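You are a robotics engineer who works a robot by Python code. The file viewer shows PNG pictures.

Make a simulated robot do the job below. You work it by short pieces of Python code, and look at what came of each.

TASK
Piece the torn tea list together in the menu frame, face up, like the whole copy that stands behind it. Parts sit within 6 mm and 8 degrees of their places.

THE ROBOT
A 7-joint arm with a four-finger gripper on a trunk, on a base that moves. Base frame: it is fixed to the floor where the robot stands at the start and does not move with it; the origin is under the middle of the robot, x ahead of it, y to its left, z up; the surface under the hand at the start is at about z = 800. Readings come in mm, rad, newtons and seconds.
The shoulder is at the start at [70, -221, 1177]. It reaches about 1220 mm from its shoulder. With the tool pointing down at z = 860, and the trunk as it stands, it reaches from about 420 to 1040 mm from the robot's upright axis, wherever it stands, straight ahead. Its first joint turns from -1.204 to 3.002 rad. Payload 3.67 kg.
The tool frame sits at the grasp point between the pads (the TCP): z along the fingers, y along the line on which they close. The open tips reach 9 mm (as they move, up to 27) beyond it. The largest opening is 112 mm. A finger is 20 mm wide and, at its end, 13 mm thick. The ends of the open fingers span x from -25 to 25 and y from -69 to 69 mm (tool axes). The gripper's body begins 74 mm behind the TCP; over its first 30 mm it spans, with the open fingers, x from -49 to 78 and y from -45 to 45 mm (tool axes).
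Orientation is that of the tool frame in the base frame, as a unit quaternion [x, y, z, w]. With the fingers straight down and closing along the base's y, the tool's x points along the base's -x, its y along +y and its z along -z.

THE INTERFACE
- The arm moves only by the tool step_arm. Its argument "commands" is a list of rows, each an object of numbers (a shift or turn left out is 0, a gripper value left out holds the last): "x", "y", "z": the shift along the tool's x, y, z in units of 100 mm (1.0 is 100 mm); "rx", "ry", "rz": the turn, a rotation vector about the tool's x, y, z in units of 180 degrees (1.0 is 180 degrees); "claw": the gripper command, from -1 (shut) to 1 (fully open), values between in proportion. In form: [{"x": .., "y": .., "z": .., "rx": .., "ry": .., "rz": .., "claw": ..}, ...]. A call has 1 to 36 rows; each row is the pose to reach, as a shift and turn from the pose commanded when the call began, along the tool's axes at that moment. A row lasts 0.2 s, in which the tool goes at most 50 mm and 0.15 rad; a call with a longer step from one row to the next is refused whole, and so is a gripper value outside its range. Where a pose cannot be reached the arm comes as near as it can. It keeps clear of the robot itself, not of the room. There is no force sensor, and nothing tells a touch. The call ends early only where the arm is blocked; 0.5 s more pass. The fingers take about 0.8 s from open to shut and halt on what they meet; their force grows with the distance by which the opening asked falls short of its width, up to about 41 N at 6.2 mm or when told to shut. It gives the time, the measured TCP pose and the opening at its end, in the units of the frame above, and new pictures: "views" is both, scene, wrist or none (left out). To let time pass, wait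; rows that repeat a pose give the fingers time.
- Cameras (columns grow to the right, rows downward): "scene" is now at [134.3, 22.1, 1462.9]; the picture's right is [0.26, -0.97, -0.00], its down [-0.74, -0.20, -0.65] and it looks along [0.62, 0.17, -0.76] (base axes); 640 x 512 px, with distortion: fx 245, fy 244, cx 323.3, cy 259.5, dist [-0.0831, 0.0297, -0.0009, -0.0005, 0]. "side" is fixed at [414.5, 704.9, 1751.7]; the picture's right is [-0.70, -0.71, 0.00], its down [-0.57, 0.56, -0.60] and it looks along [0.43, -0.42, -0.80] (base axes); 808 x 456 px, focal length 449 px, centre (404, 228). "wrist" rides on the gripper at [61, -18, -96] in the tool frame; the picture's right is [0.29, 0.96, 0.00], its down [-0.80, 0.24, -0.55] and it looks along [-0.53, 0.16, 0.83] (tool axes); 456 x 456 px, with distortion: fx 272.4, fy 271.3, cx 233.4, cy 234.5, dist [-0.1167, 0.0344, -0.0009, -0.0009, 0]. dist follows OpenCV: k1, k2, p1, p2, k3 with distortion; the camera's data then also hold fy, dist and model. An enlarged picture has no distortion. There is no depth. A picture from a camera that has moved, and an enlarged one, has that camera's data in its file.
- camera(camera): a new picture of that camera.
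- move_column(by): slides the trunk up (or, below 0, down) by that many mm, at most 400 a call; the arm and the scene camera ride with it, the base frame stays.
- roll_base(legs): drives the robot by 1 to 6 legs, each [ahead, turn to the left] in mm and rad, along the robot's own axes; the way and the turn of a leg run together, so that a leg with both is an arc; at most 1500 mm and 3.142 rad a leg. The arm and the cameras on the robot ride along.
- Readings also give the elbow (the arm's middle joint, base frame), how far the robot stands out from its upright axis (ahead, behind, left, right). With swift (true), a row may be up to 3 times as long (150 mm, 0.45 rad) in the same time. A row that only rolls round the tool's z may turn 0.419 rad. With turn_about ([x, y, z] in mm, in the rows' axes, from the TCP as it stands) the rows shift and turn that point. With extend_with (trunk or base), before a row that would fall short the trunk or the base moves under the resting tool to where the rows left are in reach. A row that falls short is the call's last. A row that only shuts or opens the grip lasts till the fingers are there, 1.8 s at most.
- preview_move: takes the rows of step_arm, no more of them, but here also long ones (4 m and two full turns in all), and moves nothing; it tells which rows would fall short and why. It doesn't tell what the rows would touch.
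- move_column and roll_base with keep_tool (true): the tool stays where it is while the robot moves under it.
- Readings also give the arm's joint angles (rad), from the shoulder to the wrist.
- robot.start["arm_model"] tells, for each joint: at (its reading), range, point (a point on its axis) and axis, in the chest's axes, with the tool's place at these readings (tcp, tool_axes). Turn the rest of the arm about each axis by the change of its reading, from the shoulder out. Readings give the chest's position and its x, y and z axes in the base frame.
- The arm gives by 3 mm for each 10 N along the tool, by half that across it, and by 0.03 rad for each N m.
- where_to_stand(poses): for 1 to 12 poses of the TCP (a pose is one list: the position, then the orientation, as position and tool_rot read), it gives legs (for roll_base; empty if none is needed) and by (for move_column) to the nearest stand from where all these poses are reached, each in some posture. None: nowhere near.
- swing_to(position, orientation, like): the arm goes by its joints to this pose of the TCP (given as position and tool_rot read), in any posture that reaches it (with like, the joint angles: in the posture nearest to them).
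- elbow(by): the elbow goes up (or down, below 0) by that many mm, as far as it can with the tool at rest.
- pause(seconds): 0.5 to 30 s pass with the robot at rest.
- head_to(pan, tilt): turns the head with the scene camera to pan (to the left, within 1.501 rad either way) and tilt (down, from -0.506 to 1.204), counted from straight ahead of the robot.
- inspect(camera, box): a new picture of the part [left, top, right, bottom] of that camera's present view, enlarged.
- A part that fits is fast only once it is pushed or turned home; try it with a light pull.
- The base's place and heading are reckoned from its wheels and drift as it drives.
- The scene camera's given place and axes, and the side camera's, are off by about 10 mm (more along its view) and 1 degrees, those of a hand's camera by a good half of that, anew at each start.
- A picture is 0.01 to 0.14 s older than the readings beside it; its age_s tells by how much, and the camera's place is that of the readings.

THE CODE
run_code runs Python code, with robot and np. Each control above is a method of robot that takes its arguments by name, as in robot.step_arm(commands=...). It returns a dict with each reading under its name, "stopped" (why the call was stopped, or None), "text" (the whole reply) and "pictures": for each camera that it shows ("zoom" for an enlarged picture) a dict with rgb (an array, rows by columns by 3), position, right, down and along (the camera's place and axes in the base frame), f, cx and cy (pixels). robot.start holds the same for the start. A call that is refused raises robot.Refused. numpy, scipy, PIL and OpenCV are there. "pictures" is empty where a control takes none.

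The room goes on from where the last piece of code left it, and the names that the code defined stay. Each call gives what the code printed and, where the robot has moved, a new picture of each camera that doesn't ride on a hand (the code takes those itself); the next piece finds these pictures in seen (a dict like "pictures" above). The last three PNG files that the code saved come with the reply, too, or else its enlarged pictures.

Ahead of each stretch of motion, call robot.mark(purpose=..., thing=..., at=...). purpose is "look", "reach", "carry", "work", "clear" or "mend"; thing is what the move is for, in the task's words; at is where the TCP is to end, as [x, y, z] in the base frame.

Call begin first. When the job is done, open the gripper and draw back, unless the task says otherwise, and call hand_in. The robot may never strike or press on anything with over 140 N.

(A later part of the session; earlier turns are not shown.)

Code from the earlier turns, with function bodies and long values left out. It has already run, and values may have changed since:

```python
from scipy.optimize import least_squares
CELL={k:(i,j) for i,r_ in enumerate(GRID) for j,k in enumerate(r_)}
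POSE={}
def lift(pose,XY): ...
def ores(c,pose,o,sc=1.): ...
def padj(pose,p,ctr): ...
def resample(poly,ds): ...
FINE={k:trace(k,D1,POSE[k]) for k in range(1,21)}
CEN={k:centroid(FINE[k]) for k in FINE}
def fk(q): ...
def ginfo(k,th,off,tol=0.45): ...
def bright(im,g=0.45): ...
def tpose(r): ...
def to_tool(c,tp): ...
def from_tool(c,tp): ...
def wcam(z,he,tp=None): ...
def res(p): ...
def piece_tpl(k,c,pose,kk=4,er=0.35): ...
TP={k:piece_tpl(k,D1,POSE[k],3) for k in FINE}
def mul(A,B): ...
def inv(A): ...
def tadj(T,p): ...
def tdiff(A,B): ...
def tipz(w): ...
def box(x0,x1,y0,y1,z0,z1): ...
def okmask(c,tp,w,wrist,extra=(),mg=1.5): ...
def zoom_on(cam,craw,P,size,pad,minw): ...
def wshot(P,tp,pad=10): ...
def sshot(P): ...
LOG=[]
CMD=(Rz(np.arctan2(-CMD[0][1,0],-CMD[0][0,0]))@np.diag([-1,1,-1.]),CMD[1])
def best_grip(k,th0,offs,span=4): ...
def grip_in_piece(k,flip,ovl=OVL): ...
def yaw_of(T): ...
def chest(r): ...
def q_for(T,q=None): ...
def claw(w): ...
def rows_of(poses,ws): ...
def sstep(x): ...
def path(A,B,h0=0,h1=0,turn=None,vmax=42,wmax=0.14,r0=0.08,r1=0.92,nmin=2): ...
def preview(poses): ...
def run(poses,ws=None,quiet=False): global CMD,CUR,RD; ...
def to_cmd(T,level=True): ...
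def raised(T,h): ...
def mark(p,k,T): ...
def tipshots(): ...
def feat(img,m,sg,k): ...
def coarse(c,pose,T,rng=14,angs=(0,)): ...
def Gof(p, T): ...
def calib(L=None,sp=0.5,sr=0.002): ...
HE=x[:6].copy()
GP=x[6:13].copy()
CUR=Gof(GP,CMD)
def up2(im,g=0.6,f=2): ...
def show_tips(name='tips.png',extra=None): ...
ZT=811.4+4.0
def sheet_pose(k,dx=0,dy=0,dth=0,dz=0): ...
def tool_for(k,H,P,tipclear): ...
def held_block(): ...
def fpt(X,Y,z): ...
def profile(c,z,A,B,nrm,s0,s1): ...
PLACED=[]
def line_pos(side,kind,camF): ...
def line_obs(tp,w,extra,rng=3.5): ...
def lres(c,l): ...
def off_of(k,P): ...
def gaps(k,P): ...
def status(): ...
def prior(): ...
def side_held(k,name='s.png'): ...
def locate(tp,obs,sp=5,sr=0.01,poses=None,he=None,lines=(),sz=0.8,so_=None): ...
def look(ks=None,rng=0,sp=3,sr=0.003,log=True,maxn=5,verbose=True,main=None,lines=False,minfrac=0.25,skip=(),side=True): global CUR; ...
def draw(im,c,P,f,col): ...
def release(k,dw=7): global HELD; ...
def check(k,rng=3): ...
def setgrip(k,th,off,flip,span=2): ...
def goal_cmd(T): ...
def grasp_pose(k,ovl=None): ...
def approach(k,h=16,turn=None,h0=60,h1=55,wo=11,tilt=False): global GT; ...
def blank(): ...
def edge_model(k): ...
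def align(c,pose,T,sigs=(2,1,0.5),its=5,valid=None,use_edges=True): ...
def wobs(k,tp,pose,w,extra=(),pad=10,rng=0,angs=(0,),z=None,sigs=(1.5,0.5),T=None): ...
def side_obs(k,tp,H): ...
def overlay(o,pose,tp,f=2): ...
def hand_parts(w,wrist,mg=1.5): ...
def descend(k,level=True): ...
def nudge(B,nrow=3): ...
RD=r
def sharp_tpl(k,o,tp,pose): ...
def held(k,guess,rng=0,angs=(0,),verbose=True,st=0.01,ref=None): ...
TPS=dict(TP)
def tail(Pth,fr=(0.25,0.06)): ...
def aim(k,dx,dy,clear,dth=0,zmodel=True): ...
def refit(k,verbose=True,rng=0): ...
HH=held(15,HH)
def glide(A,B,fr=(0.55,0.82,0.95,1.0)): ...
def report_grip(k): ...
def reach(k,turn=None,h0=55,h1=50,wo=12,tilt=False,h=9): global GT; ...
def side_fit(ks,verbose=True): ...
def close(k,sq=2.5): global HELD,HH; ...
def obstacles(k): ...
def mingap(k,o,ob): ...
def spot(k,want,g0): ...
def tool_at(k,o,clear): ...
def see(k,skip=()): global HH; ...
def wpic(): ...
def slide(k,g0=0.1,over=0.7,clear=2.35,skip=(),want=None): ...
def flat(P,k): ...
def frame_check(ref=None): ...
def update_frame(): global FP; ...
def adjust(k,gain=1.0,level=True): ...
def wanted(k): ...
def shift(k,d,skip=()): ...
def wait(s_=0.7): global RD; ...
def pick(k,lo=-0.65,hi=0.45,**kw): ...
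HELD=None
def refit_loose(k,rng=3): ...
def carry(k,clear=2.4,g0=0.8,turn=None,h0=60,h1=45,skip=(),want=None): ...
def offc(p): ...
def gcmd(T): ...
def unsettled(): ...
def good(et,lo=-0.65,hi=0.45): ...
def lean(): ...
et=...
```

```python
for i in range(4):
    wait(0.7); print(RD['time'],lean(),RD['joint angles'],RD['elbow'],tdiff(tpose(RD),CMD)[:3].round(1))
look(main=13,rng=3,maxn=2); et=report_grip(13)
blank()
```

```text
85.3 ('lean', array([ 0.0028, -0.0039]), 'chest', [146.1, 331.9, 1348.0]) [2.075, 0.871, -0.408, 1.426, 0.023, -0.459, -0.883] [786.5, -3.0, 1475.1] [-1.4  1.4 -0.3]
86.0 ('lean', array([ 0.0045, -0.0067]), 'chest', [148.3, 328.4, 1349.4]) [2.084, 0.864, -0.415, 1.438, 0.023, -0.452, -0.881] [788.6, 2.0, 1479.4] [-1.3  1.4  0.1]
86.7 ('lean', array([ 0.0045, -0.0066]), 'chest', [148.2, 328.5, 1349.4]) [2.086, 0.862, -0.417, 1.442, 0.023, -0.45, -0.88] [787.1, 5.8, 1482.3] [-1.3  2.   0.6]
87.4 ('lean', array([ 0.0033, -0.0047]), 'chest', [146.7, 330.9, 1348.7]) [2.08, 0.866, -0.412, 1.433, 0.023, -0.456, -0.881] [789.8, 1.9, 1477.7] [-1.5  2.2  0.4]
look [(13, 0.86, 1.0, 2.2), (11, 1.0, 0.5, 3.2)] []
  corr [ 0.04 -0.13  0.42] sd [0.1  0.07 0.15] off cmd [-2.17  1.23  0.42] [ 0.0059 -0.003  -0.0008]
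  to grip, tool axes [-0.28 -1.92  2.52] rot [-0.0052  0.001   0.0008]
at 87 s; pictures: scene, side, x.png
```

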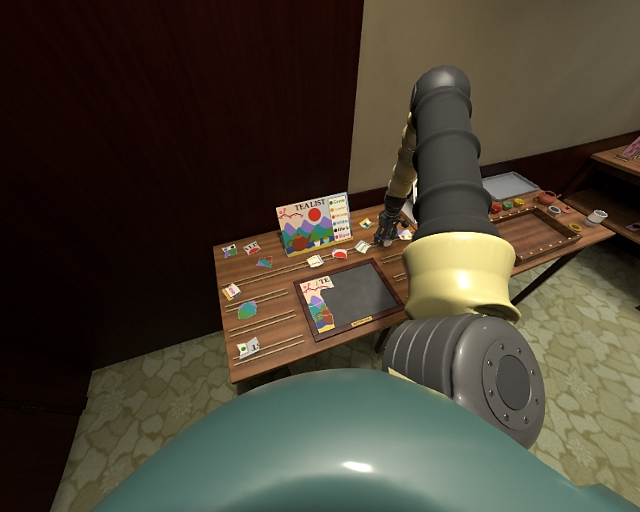

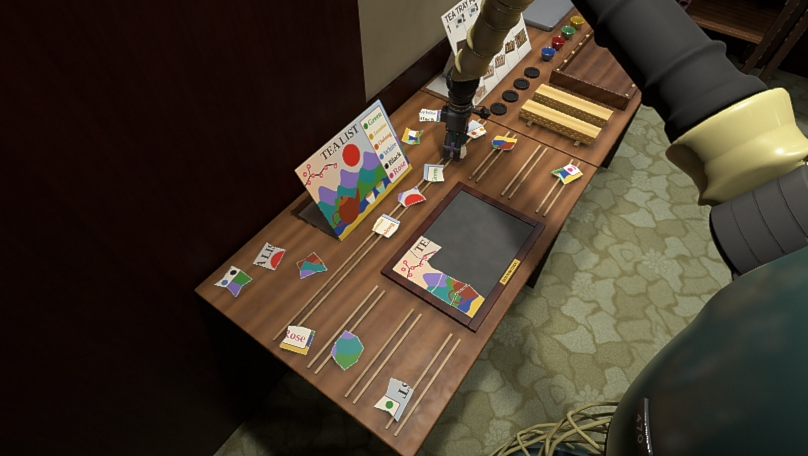

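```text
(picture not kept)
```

```python
def offc(p): return np.array([-1.2,0.2,-0.15])
et=adjust(13,0.95); print(lean())
if good(et,-0.9,0.45): close(13)
else: blank()
```

```text
rows 4 t 89.1 stopped None w 69.1 read-cmd [-1.5  0.1  0.7] [ 0.0039  0.001  -0.0038] q [2.075, 0.869, -0.408, 1.428, 0.023, -0.456, -0.883] chest z 1348.6
look [(13, 0.87, 1.0, 2.3)] []
  corr [ 1.15 -1.87 -0.06] sd [0.11 0.1  0.19] off cmd [-1.01 -0.63 -0.06] [ 0.0021  0.0009 -0.0019]
  to grip, tool axes [ 0.03  1.37 -0.35] rot [-0.0013 -0.0029  0.0019]
('lean', array([ 0.0043, -0.0063]), 'chest', [148.1, 329.7, 1348.6])
  before [-0.01  1.   23.78] [0.002  0.0025]
rows 1 t 91.0 stopped None w 56.4 read-cmd [-1.5  0.2  0.7] [ 0.0034  0.0029 -0.0038] q [2.065, 0.874, -0.401, 1.414, 0.023, -0.466, -0.883] chest z 1347.5
held 13 fit 0.89 res 3.7 edges 92/0.15 centre [ 0.11 -0.1  24.05] normal [ 0.0065 -0.0017] y -28.51 28.93 w/2 28.2 overlap 1.25 1.42 turn -0.36
at 91 s; pictures: scene, side, tips.png
```

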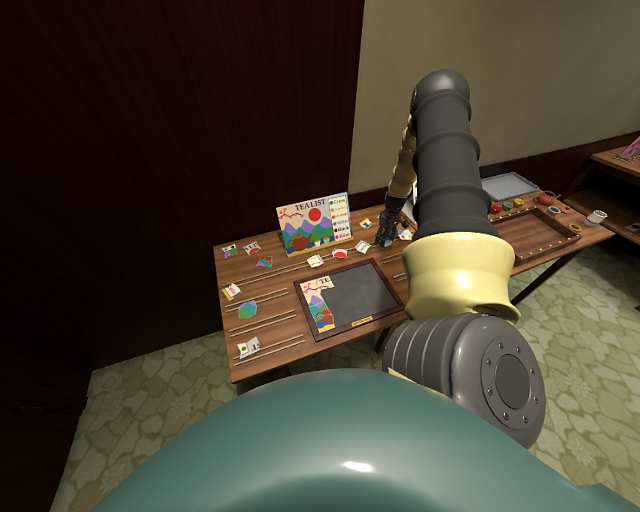

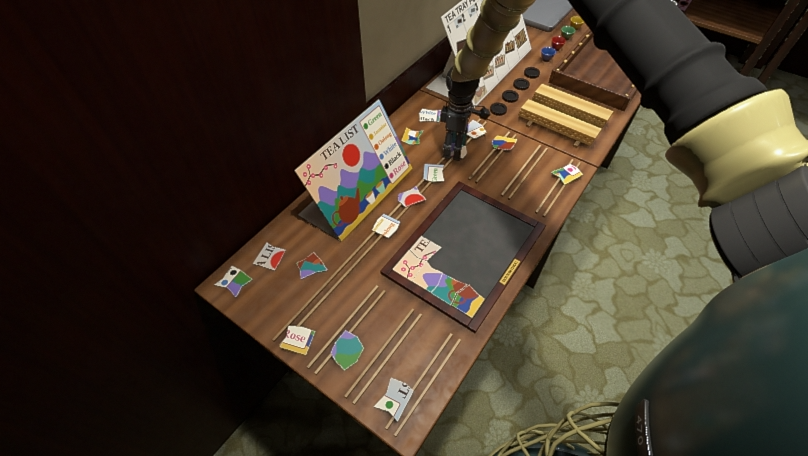

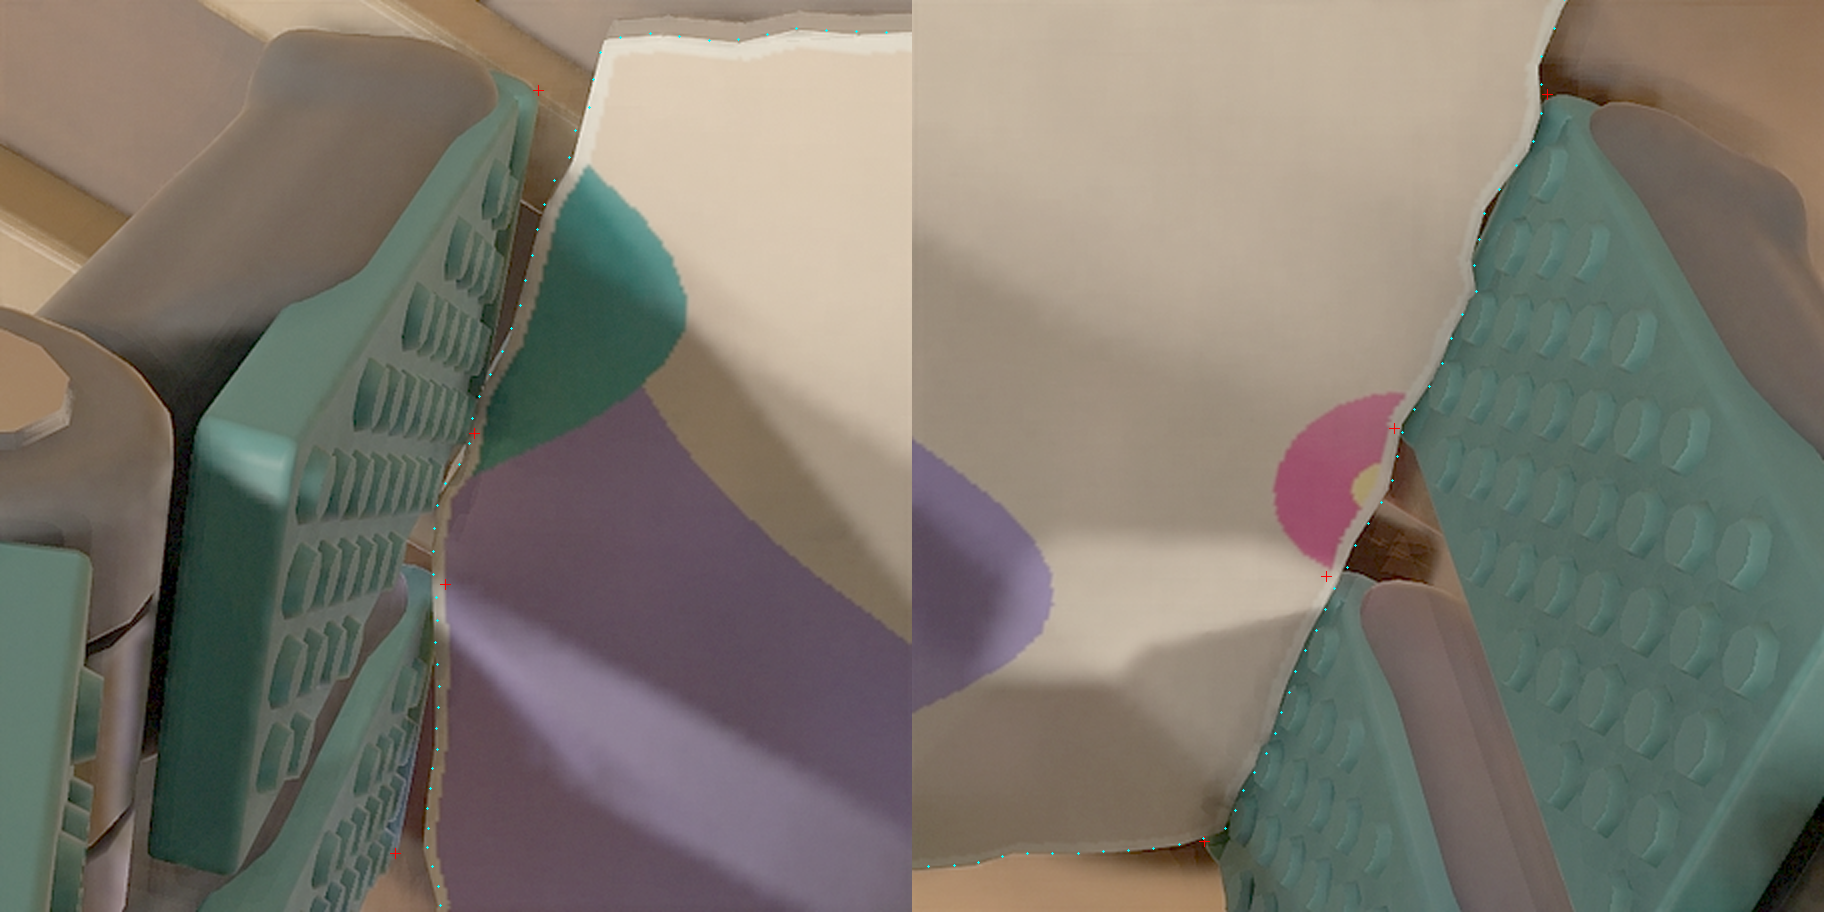

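```python
o=carry(13,g0=1.0); print(lean()); wpic()
```

```text
target [ 0.96 -0.7   0.19] gap 1.0
rows 24 t 95.8 stopped None w 56.4 read-cmd [-0.6  1.1 -0.2] [0.0042 0.0042 0.0027] q [2.129, 0.689, -0.11, 2.152, 1.049, 0.279, 0.435] chest z 1348.8
held 13 fit 0.93 res 1.6 edges 104/0.07 centre [-0.11 -0.16 24.04] normal [0.0072 0.0048] y -28.6 28.8 w/2 28.2 overlap 1.45 1.25 turn 0.22
  side 0.96 0.24 res 38.8 moved [ 0.01 -0.    0.04]
look [(15, 0.89, 0.88, 4.5), (7, 0.98, 0.97, 3.0), (8, 0.94, 0.79, 3.8), (3, 0.91, 0.39, 2.2), (11, 1.0, 0.48, 4.4)] [('Tout', 12, -0.3)]
  corr [-0.36  1.03 -0.14] sd [0.04 0.04 0.07] off cmd [-0.71  0.76 -0.14] [0.0072 0.0044 0.0029]
  piece off [ 0.53 -0.33  3.69  0.14] gaps {7: 3.57, 15: 0.66, 8: 2.21, 3: 0.78} tips above faces 2.11 2.72 bottom -0.62 -0.02
('lean', array([ 0.0005, -0.0003]), 'chest', [142.5, 338.0, 1348.8])
at 96 s; pictures: scene, side, w.png
```

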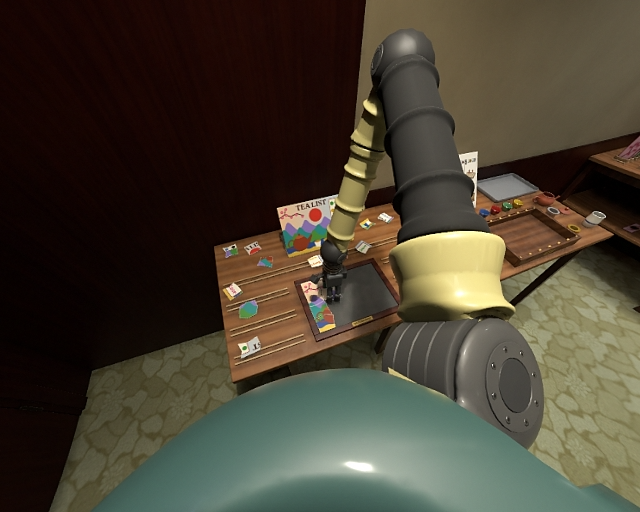

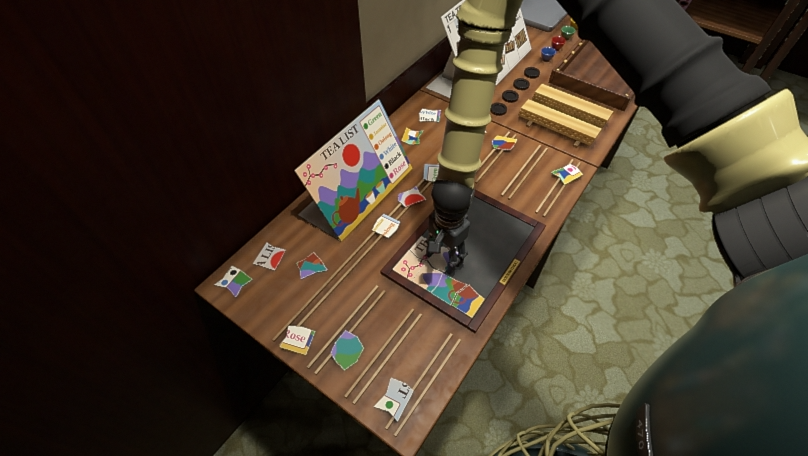

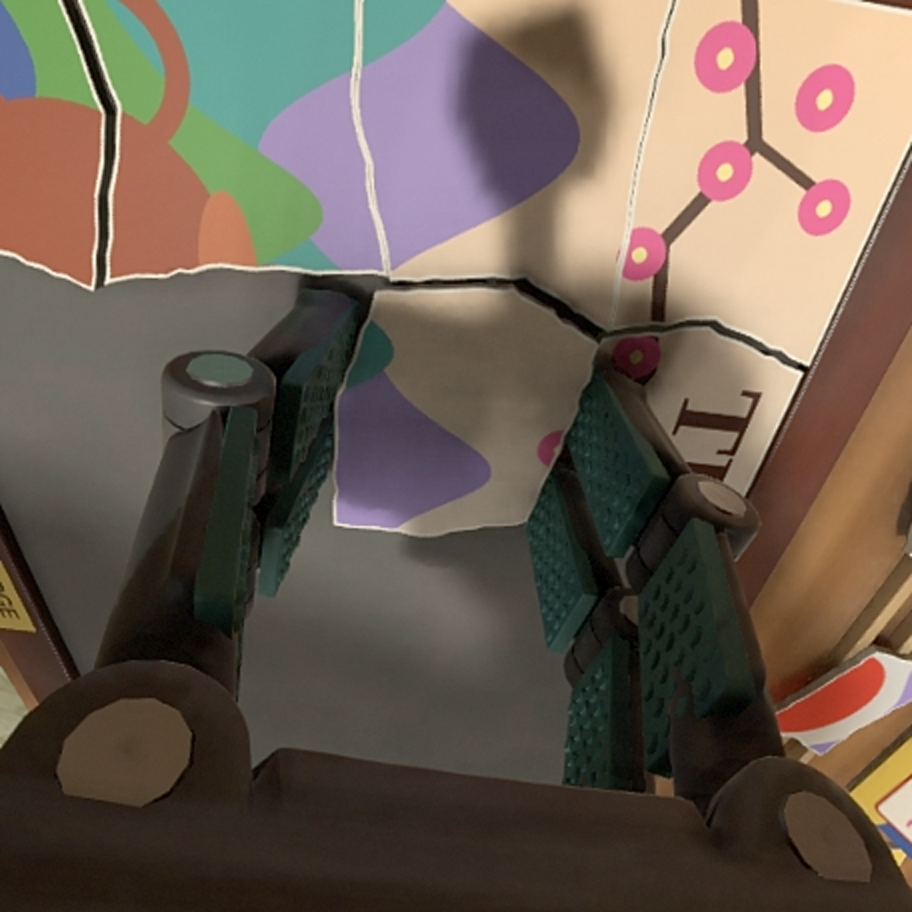

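```python
def side_obs(k,tp,H):
    P=mul(tp,H); z=sshot(lift(P,FINE[k])); z['ok']=okmask(z,tp,RD['width'],False,mg=2)
    o=align(z,P,TPS[k],sigs=(1.2,.5),use_edges=False)
    if o is None or o['frac']<0.27: return None
    o['z']=z; o['k']=k; return o
g=shift(13,[-0.8,1.1,-0.15],skip=(3,)); refit(3); refit(15); status(); blank()
```

```text
rows 3 t 96.8 stopped None w 56.4 read-cmd [-0.9 -0.2  0.6] [ 0.0057  0.0028 -0.0016] q [2.129, 0.688, -0.108, 2.15, 1.051, 0.278, 0.435] chest z 1348.8
held 13 fit 0.93 res 1.4 edges 104/0.07 centre [-0.1  -0.16 24.03] normal [0.007  0.0063] y -28.59 28.8 w/2 28.2 overlap 1.49 1.21 turn 0.01
  side not usable None
look [(15, 0.89, 0.88, 7.4), (7, 0.97, 0.97, 3.1), (8, 0.94, 0.79, 4.0), (11, 1.0, 0.48, 4.1)] [('Tout', 12, -0.31)]
  corr [-0.3  -0.57 -0.13] sd [0.04 0.04 0.08] off cmd [-1.02  0.19 -0.13] [0.0064 0.0027 0.0023]
  piece off [0.26 0.42 3.54 0.09] gaps {7: 2.91, 15: 0.63, 8: 2.14, 3: 0.11} tips above faces 2.03 2.5 bottom -0.77 -0.16
  refit 3 [-0.4   0.   -0.07] -> [-0.5   0.94 -0.06] res 2.1 frac 0.38
  refit 15 [-0.29  1.51  0.83] -> [-0.22  1.52  1.25] res 6.5 frac 0.88
  piece off [0.26 0.42 3.54 0.09] gaps {7: 2.91, 15: 0.38, 8: 2.14, 3: 1.0} tips above faces 2.03 2.5 bottom -0.77 -0.16
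at 97 s; pictures: scene, side, x.png
```

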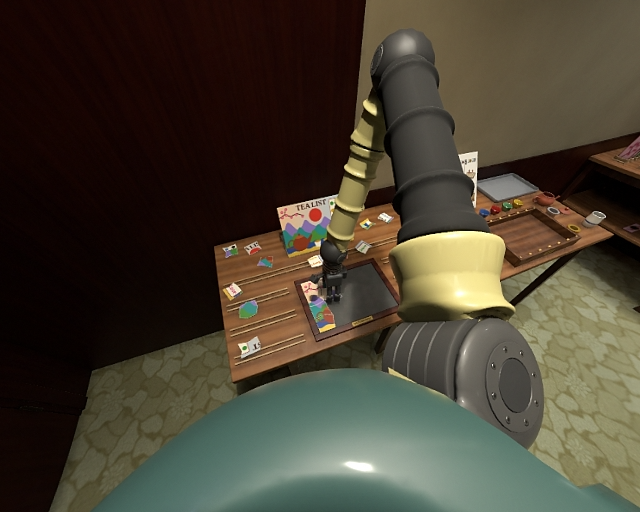

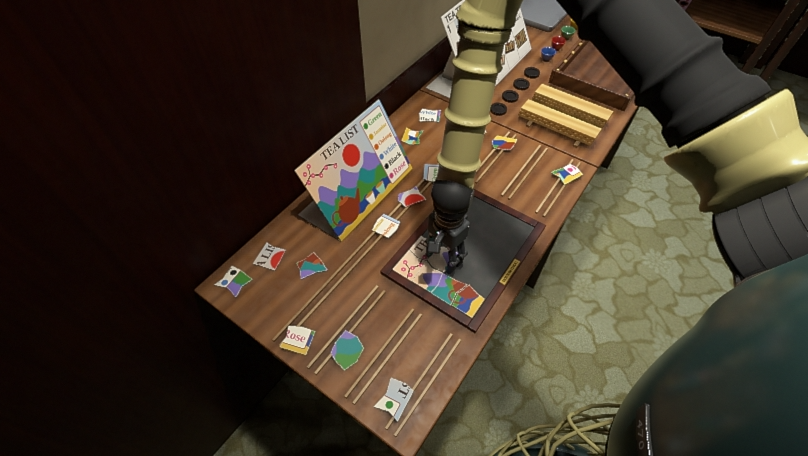

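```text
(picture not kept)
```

```python
for j in PLACED: TP[j]=TPS[j]
def release(k,dw=7):
    global HELD
    mark('clear',k,CMD); P=mul(CUR,HH); o=off_of(k,P); POSE[k]=sheet_pose(k,o[0],o[1],np.radians(o[3]))
    run([CMD],RD['width']+dw); HELD=None; PLACED.append(k); TP[k]=TPS[k]
def pick(k,**kw):
    et=reach(k,**kw)
    if not good(et):
        wait(0.8); LOG.pop(); look(main=k,rng=3,maxn=3,minfrac=.45); et=report_grip(k); print(lean())
    if good(et): close(k); return True
    blank(); return False
release(13); P=check(13); OVL=0.95
if flat(P,13):
    setgrip(4,79.5,-7,0); ok=pick(4,turn=1); print(ok); update_frame(); side_fit(PLACED)
```

```text
rows 1 t 97.6 stopped None w 63.2 read-cmd [-1.1  0.8  0.3] [ 0.0057  0.0028 -0.0016] q [2.128, 0.691, -0.108, 2.152, 1.047, 0.281, 0.436] chest z 1348.8
placed 13 fit 0.97 side 0.94 off [-0.35  0.5   0.37  0.21] face z 0.04 0.72 gaps {7: 2.35, 15: -0.17, 8: 1.61, 3: 1.0}
4 th 80.0 off -7 w 63.5 stab 17 cover 18 [-25.  25.] [-9. -7.] yaw 66 -> -90 rim clearance 53.4 29.4
rows 28 t 103.5 stopped None w 75.2 read-cmd [-0.7 -0.  -0.8] [ 0.0033  0.0022 -0.0048] q [1.887, 0.166, -0.08, 1.471, 0.077, -0.41, -0.852] chest z 1347.2
look [(4, 0.98, 1.0, 2.3)] []
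  corr [ 0.47 -0.35 -0.8 ] sd [0.09 0.11 0.2 ] off cmd [-1.79  0.34 -0.8 ] [ 0.0055 -0.0019 -0.003 ]
  to grip, tool axes [-0.11 -0.6  -0.65] rot [-0.0038 -0.      0.003 ]
  before [-7.02  4.11 22.74] [-0.0034  0.0016]
rows 1 t 104.2 stopped None w 62.9 read-cmd [-0.6  0.5 -0.9] [ 0.0028 -0.0006 -0.0048] q [1.887, 0.164, -0.082, 1.471, 0.077, -0.41, -0.85] chest z 1347.2
held 4 fit 1.00 res 0.6 edges 105/0.07 centre [-7.17  4.66 22.55] normal [-0.0046 -0.0001] y -31.74 31.78 w/2 31.45 overlap 1.92 2.0 turn 0.35
True
  frame shift [-0.58  0.25] turn -0.01 edges 6
  side 7 [-1.46  0.8   0.08] -> [-1.46  0.8   0.08] res 1.5 fit 0.99
  side 15 [-0.21  1.53  1.25] -> [-0.28  1.52  0.83] res 4.5 fit 1.0
  side 8 [-0.79  2.49  0.27] -> [-0.78  2.49  0.27] res 4.1 fit 1.0
  side 17 [0.76 0.81 0.09] -> [0.76 0.8  0.08] res 1.7 fit 1.0
  side 3 [-0.49  0.95 -0.06] -> [-0.51  0.95 -0.06] res 1.3 fit 0.99
  side 13 [-0.33  0.51  0.21] -> [-0.24  0.49  0.31] res 4.5 fit 1.0
at 104 s; pictures: scene, side, w.png, tips.png
```

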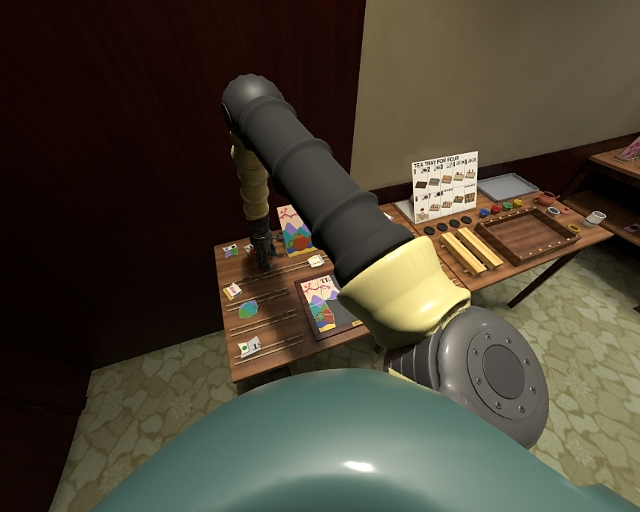

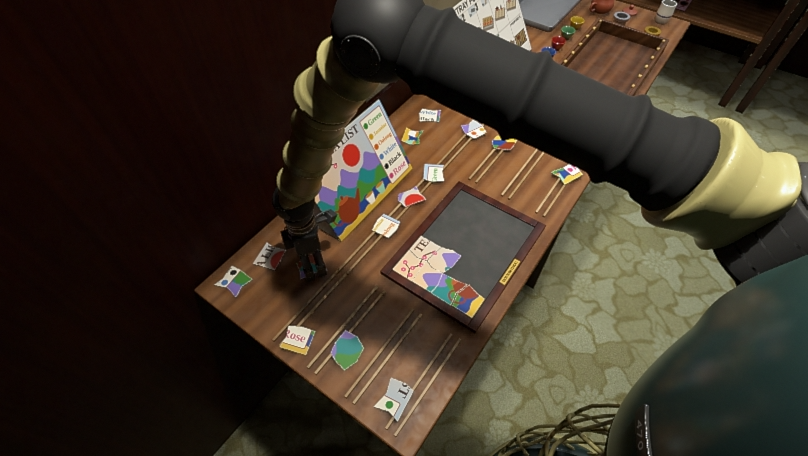

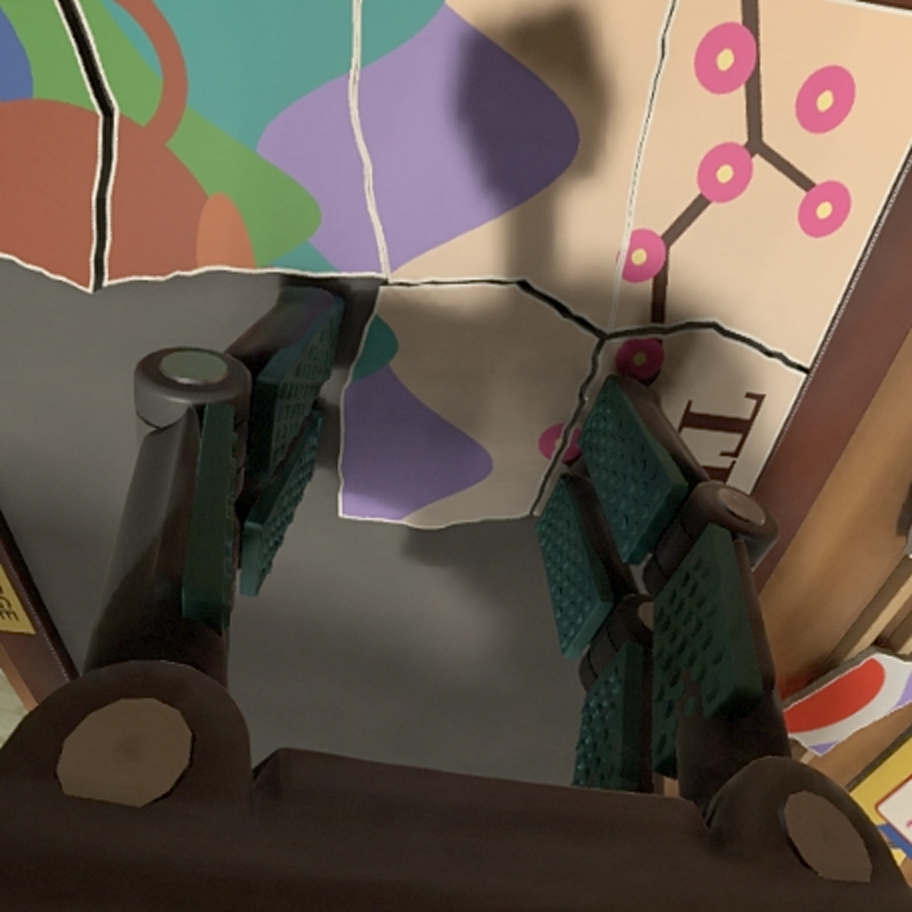

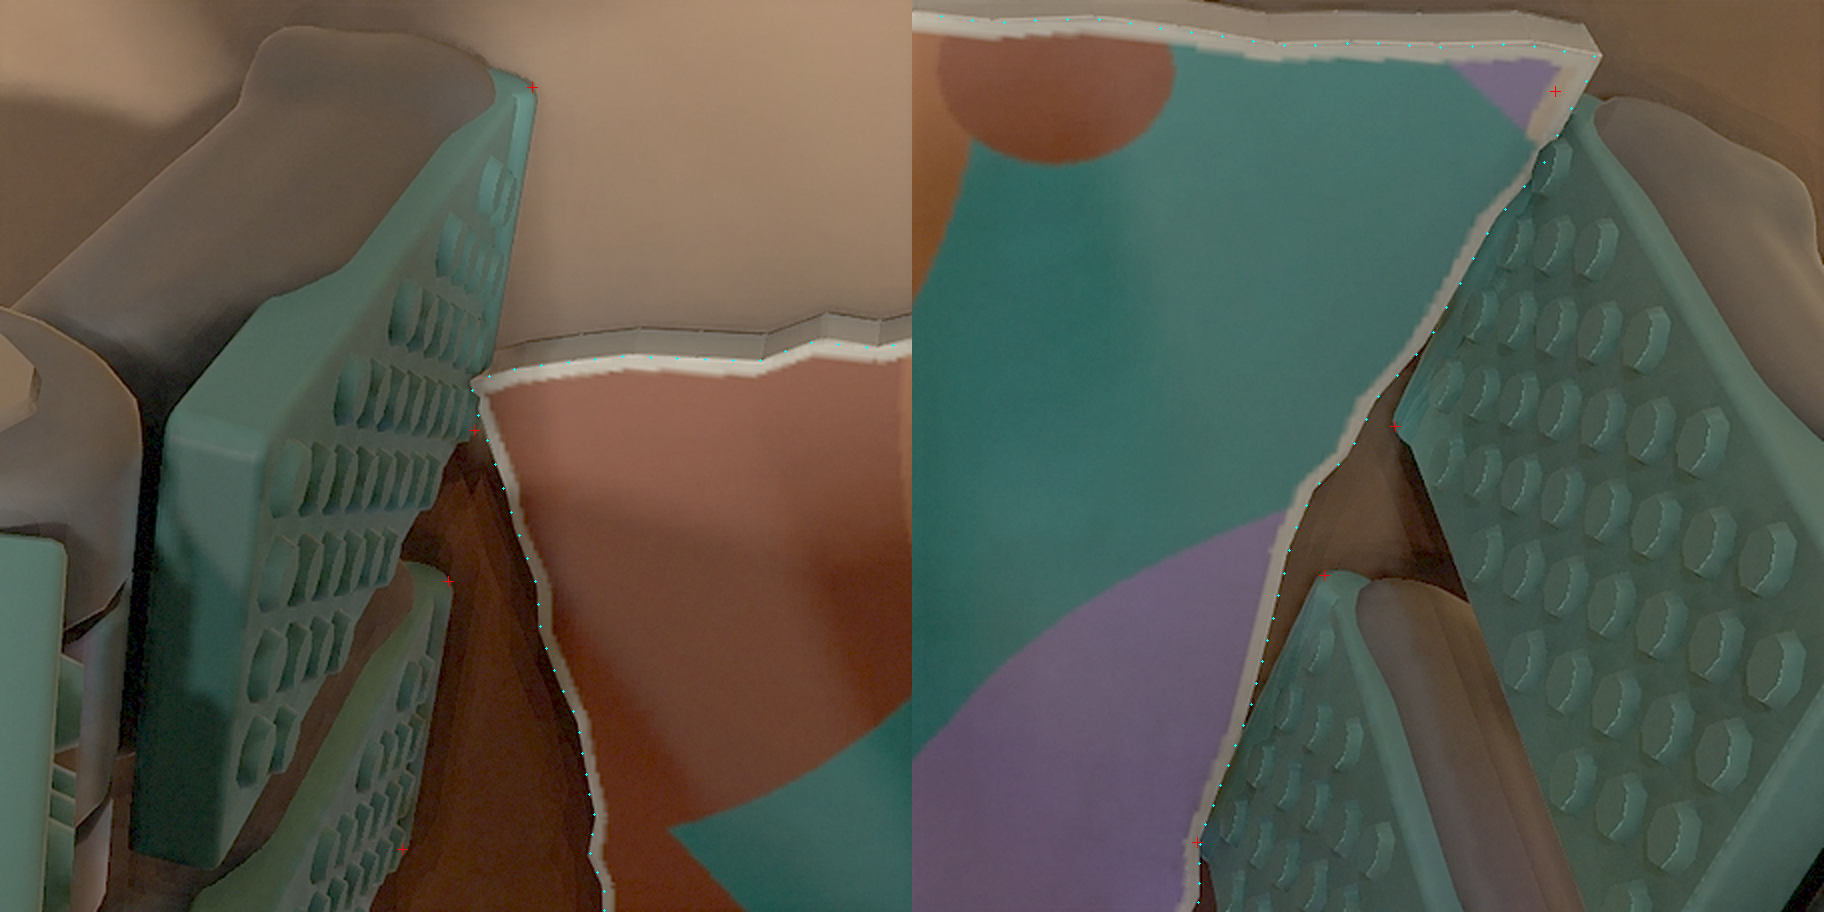

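```python
o=carry(4,g0=0.5,turn=-1); wpic()
```

```text
target [-0.09  0.39  0.32] gap 0.5
rows 28 t 109.9 stopped None w 62.9 read-cmd [-1.1  0.3  0.4] [0.     0.     0.0049] q [2.122, 0.841, -0.028, 2.265, 0.913, 0.483, 0.492] chest z 1347.3
held 4 fit 0.98 res 0.8 edges 105/0.07 centre [-7.13  4.73 22.58] normal [-0.0029  0.0035] y -31.64 31.91 w/2 31.45 overlap 1.99 1.81 turn 0.12
  side not usable None
look [(8, 0.96, 0.98, 4.7), (17, 0.98, 0.88, 2.4), (15, 0.98, 1.0, 6.8), (3, 0.98, 0.71, 1.6)] [('Tout', 7, -0.12), ('Bout', 7, 0.15)]
  corr [ 0.59 -0.78 -0.54] sd [0.04 0.04 0.05] off cmd [-1.86  0.4  -0.54] [-0.0007 -0.0016  0.0051]
  piece off [-0.41 -0.1   3.84  0.48] gaps {15: 3.33, 8: 0.01, 17: 0.03, 13: 0.97} tips above faces 1.94 2.07 bottom -0.28 -0.04
at 110 s; pictures: scene, side, w.png
```

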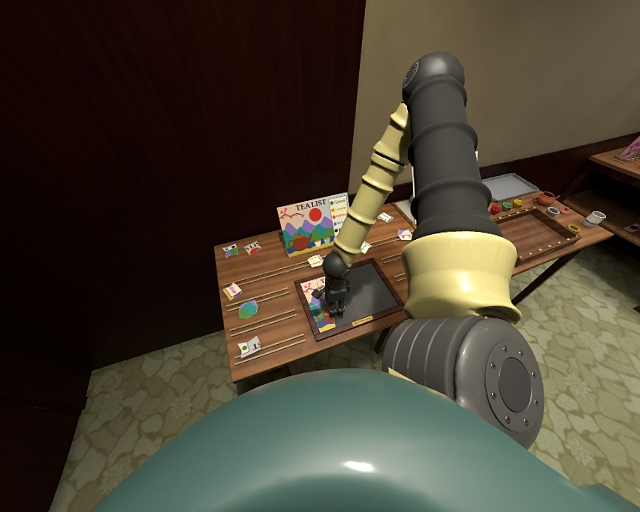

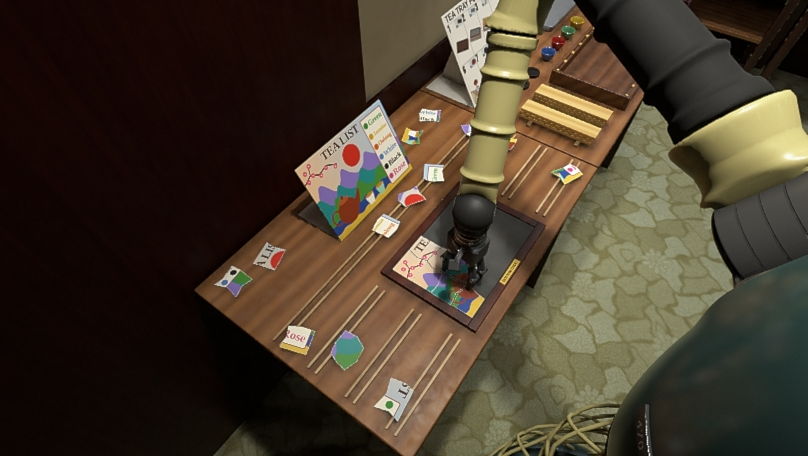

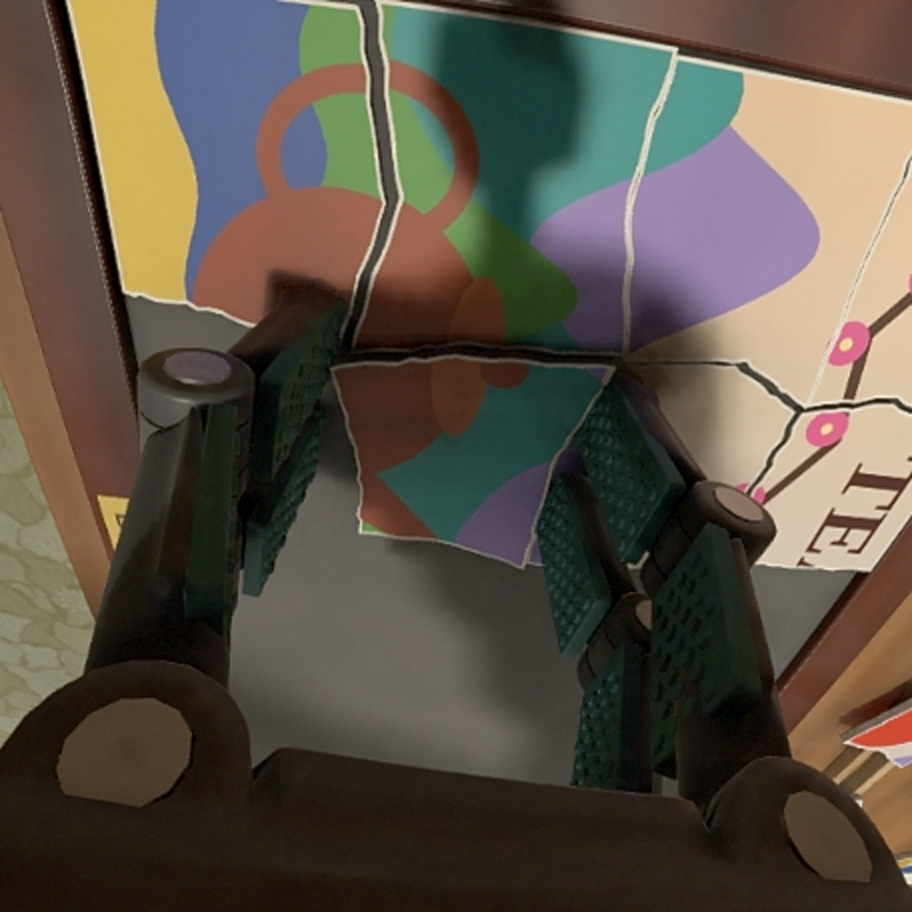

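```python
g=shift(4,[-0.4,1.3,0],skip=(13,17,15)); refit(17); refit(13); status(); blank()
```

```text
rows 3 t 110.7 stopped None w 62.9 read-cmd [-0.9  1.3 -0.5] [0.     0.     0.0049] q [2.121, 0.838, -0.026, 2.264, 0.916, 0.482, 0.492] chest z 1347.3
held 4 fit 0.98 res 0.7 edges 105/0.07 centre [-7.14  4.73 22.59] normal [-0.0027  0.0035] y -31.64 31.92 w/2 31.45 overlap 1.97 1.8 turn 0.0
  side not usable None
look [(8, 0.96, 0.97, 5.9), (3, 0.98, 0.7, 1.5)] [('Tout', 6, -0.13), ('Bout', 5, 0.1)]
  corr [-0.18  0.38 -0.61] sd [0.06 0.07 0.06] off cmd [-2.04  0.78 -0.61] [ 0.0003 -0.0021  0.0051]
  piece off [-1.22  1.11  3.75  0.48] gaps {15: 1.99, 8: -0.22, 17: 0.83, 13: -0.34} tips above faces 1.88 1.99 bottom -0.38 -0.14
  refit 17 [0.76 0.8  0.08] -> [0.79 0.86 0.19] res 1.6 frac 0.88
  piece off [-1.22  1.11  3.75  0.48] gaps {15: 1.99, 8: -0.22, 17: 0.72, 13: -0.34} tips above faces 1.88 1.99 bottom -0.38 -0.14
at 111 s; pictures: scene, side, x.png
```

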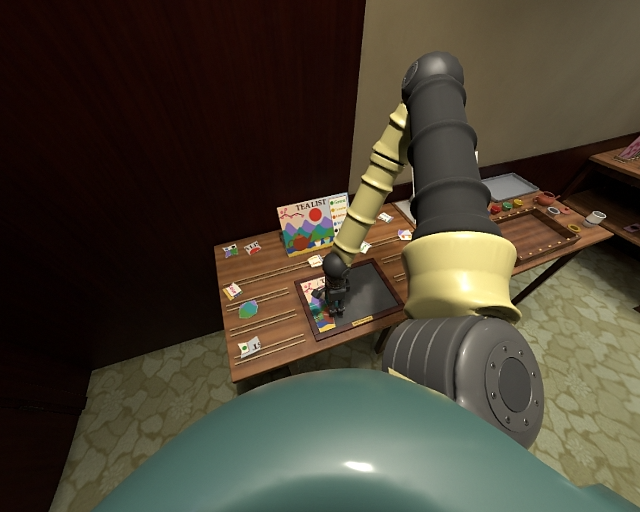

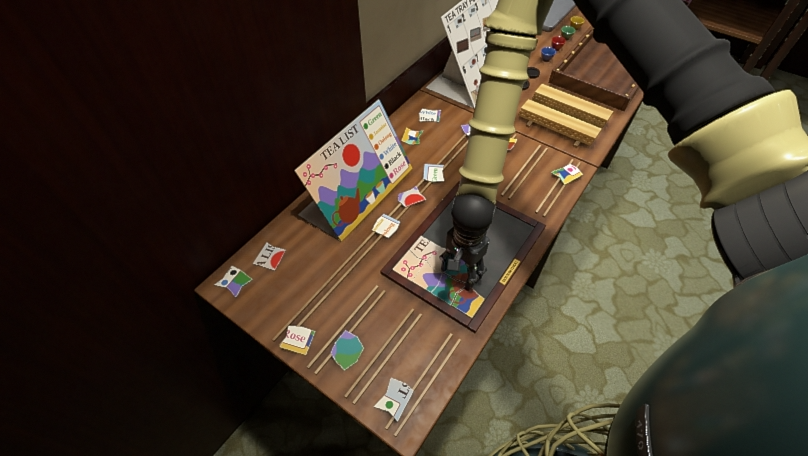

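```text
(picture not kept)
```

```python
def check(k,rng=3):
    i,j=CELL[k]; near=tuple(q for q in PLACED if abs(CELL[q][0]-i)+abs(CELL[q][1]-j)<=1)
    look(lines=True,skip=near,log=False,verbose=False)
    o=wobs(k,CUR,POSE[k],RD['width'],rng=rng); P0_=POSE[k]; c=wcam(o['z'],HE,CUR)
    so=least_squares(lambda p:np.r_[ores(c,padj(P0_,p,CEN[k]),o),p[3:5]/0.05],np.zeros(6),x_scale=[1,1,1,.02,.02,.02]); P=padj(P0_,so.x,CEN[k])
    sb=side_obs(k,CUR,mul(inv(CUR),P))
    if sb is not None and sb['fit']>.8:
        so=least_squares(lambda p:np.r_[ores(c,padj(P0_,p,CEN[k]),o),ores(sb['z'],padj(P0_,p,CEN[k]),sb)/2,p[3:5]/0.05],so.x,x_scale=[1,1,1,.02,.02,.02],loss='soft_l1'); P=padj(P0_,so.x,CEN[k])
    zz=lift(P,FINE[k])[:,2]-ZT; of=off_of(k,P)
    print('placed',k,'fit',round(o['fit'],2),'side',None if sb is None else round(sb['fit'],2),'off',of.round(2),'face z',zz.min().round(2),zz.max().round(2),'gaps',gaps(k,P))
    POSE[k]=sheet_pose(k,of[0],of[1],np.radians(of[3])) if zz.max()-zz.min()<1.8 else P
    wpic(); return P
def flat(P,k): zz=lift(P,FINE[k])[:,2]-ZT; return zz.max()<1.3 and zz.min()>-1.3
release(4); P=check(4)
if flat(P,4):
    setgrip(2,0,8,1); ok=pick(2); print(ok); update_frame(); side_fit(PLACED)
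```

```text
rows 1 t 111.2 stopped None w 70.0 read-cmd [-0.4  1.  -1. ] [0.     0.     0.0049] q [2.121, 0.838, -0.026, 2.264, 0.916, 0.48, 0.492] chest z 1347.3
placed 4 fit 0.99 side None off [-1.71  1.12  0.34  0.28] face z 0.13 0.57 gaps {15: 1.82, 8: -0.66, 17: 0.6, 13: -0.33}
2 th -0.2 off 8 w 63.8 stab 44 cover 17 [-25.  20.] [-25.  19.] yaw 25 -> 9 rim clearance 108.8 13.7
rows 24 t 116.3 stopped None w 76.0 read-cmd [-0.4  0.3 -0.8] [ 0.      0.     -0.0008] q [1.726, -0.017, -0.328, 1.112, 0.527, -0.693, -0.342] chest z 1350.2
look [(2, 0.92, 1.0, 1.3)] []
  corr [ 2.52 -1.53 -0.53] sd [0.09 0.09 0.17] off cmd [-0.52  0.89 -0.53] [ 0.0012 -0.0012 -0.0011]
  to grip, tool axes [ 0.91 -0.34 -0.38] rot [-0.0002 -0.0005  0.0011]
  before [-7.09  0.1  22.92] [0.0003 0.0004]
rows 1 t 117.0 stopped None w 63.1 read-cmd [-1.   0.9  1.5] [-0.0011 -0.0043 -0.0051] q [1.73, -0.019, -0.328, 1.117, 0.527, -0.689, -0.342] chest z 1350.3
held 2 fit 0.96 res 2.6 edges 101/0.07 centre [-7.65  0.36 23.59] normal [-0.0221 -0.0091] y -32.24 31.84 w/2 31.55 overlap 0.1 1.64 turn 0.42
True
  frame shift [-0.57  0.25] turn -0.013 edges 6
  side 7 [-1.48  0.79  0.08] -> [-1.48  0.79  0.08] res 1.5 fit 0.99
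  side 15 [-0.29  1.52  0.83] -> [-0.28  1.51  0.84] res 4.3 fit 1.0
  side 8 [-0.79  2.49  0.28] -> [-0.79  2.48  0.28] res 4.0 fit 1.0
  side 17 [0.79 0.86 0.2 ] -> [0.65 0.86 0.11] res 1.6 fit 1.0
  side 3 [-0.52  0.94 -0.06] -> [-0.52  0.94 -0.06] res 1.3 fit 0.99
  side 13 [-0.25  0.49  0.31] -> [-1.11  1.79  0.34] res 4.7 fit 1.0
  side 4 [-1.72  1.12  0.29] -> [-1.58  1.14  0.21] res 2.4 fit 1.0
at 117 s; pictures: scene, side, w.png, tips.png
```

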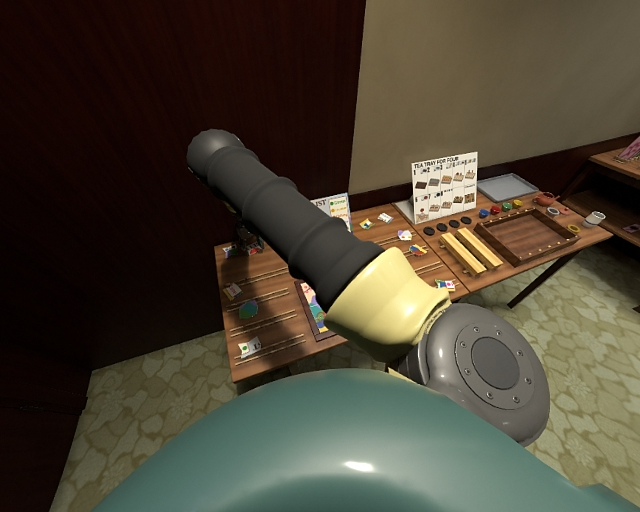

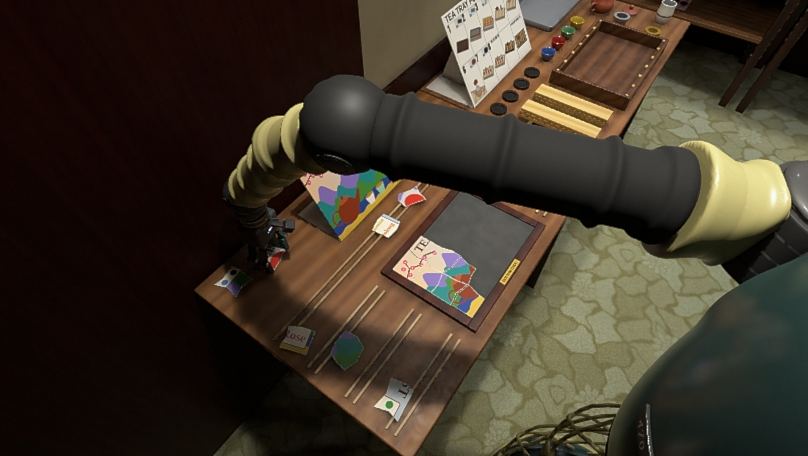

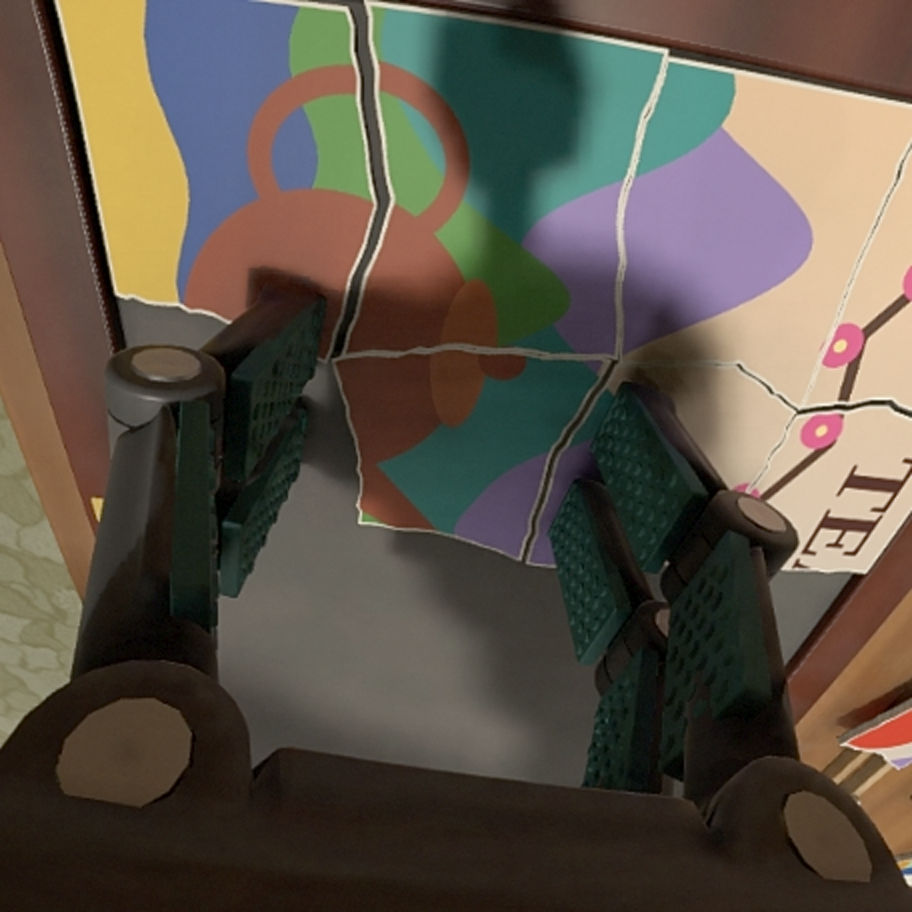

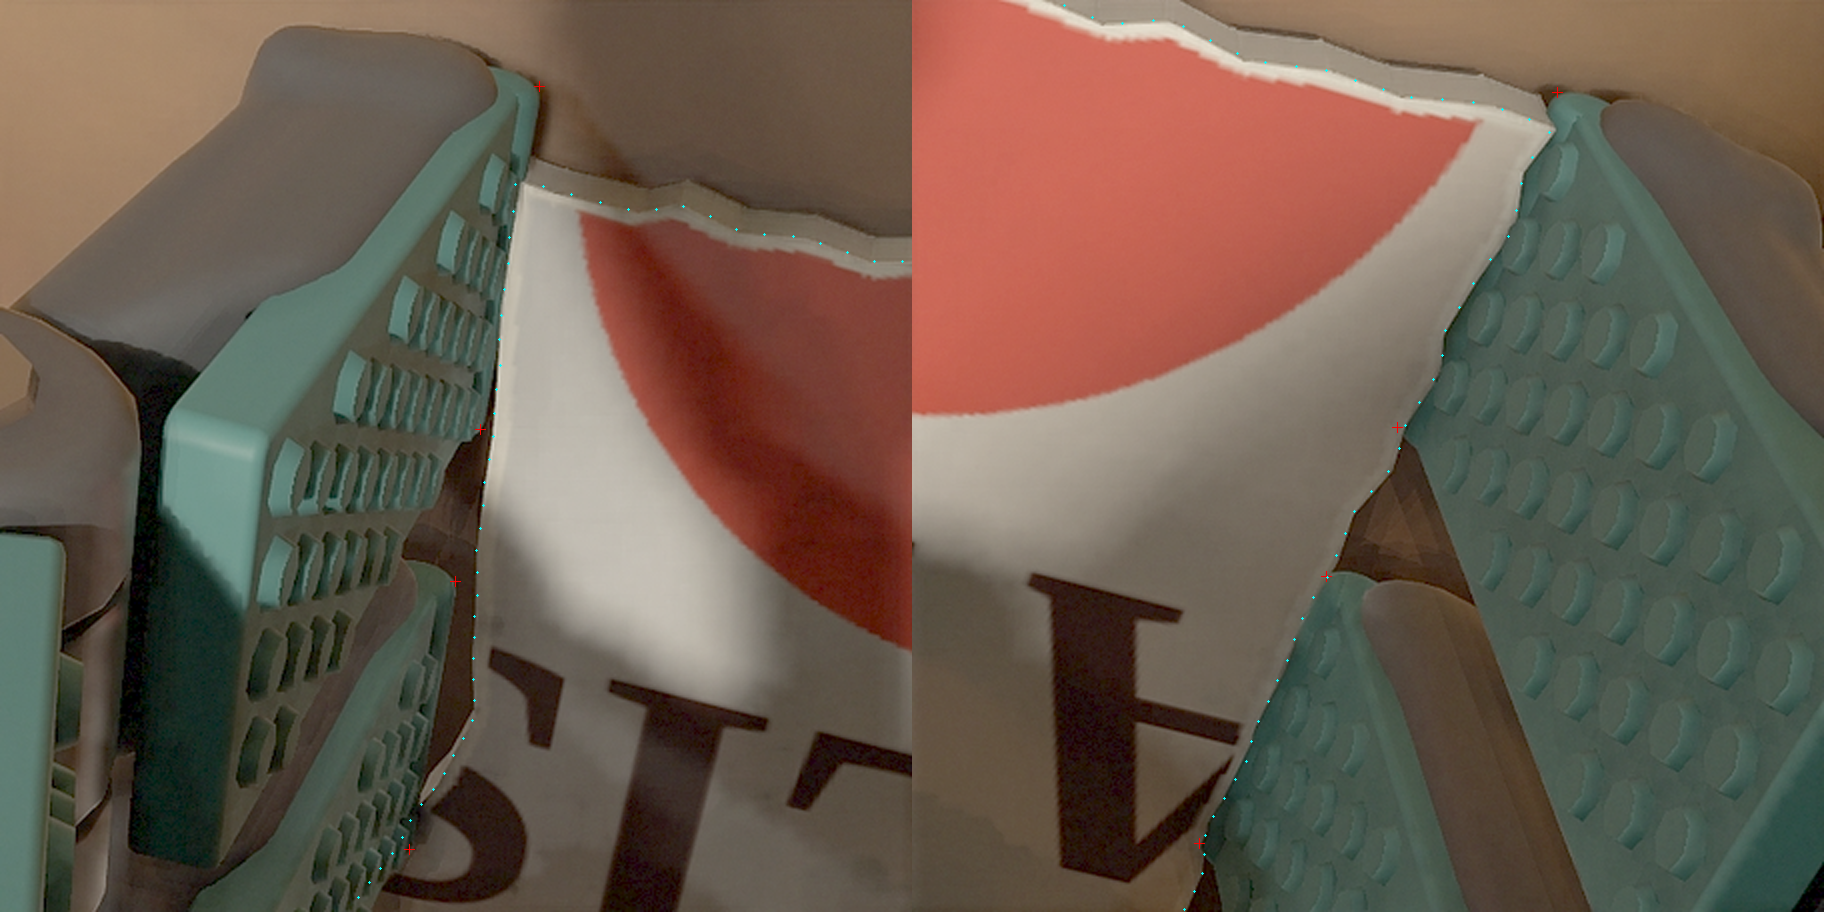

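```python
B=raised(CMD,8); mark('carry',2,gcmd(tool_at(2,[-1,.5,0],2.4))); run(glide(CMD,B,(0.4,0.85,1)))
HH=held(2,HH,rng=4,st=0.03); show_tips(extra=lift(HH,resample(FINE[2],1.5)))
```

```text
rows 3 t 118.2 stopped None w 63.1 read-cmd [-0.  -0.8 -0.3] [ 0.0004 -0.0019 -0.0031] q [1.74, -0.019, -0.328, 1.124, 0.524, -0.696, -0.344] chest z 1350.2
held 2 fit 0.97 res 1.3 edges 101/0.07 centre [-7.68  0.32 24.35] normal [-0.0566 -0.0148] y -32.42 31.86 w/2 31.55 overlap -1.45 1.96 turn 0.15
at 118 s; pictures: scene, side, tips.png
```

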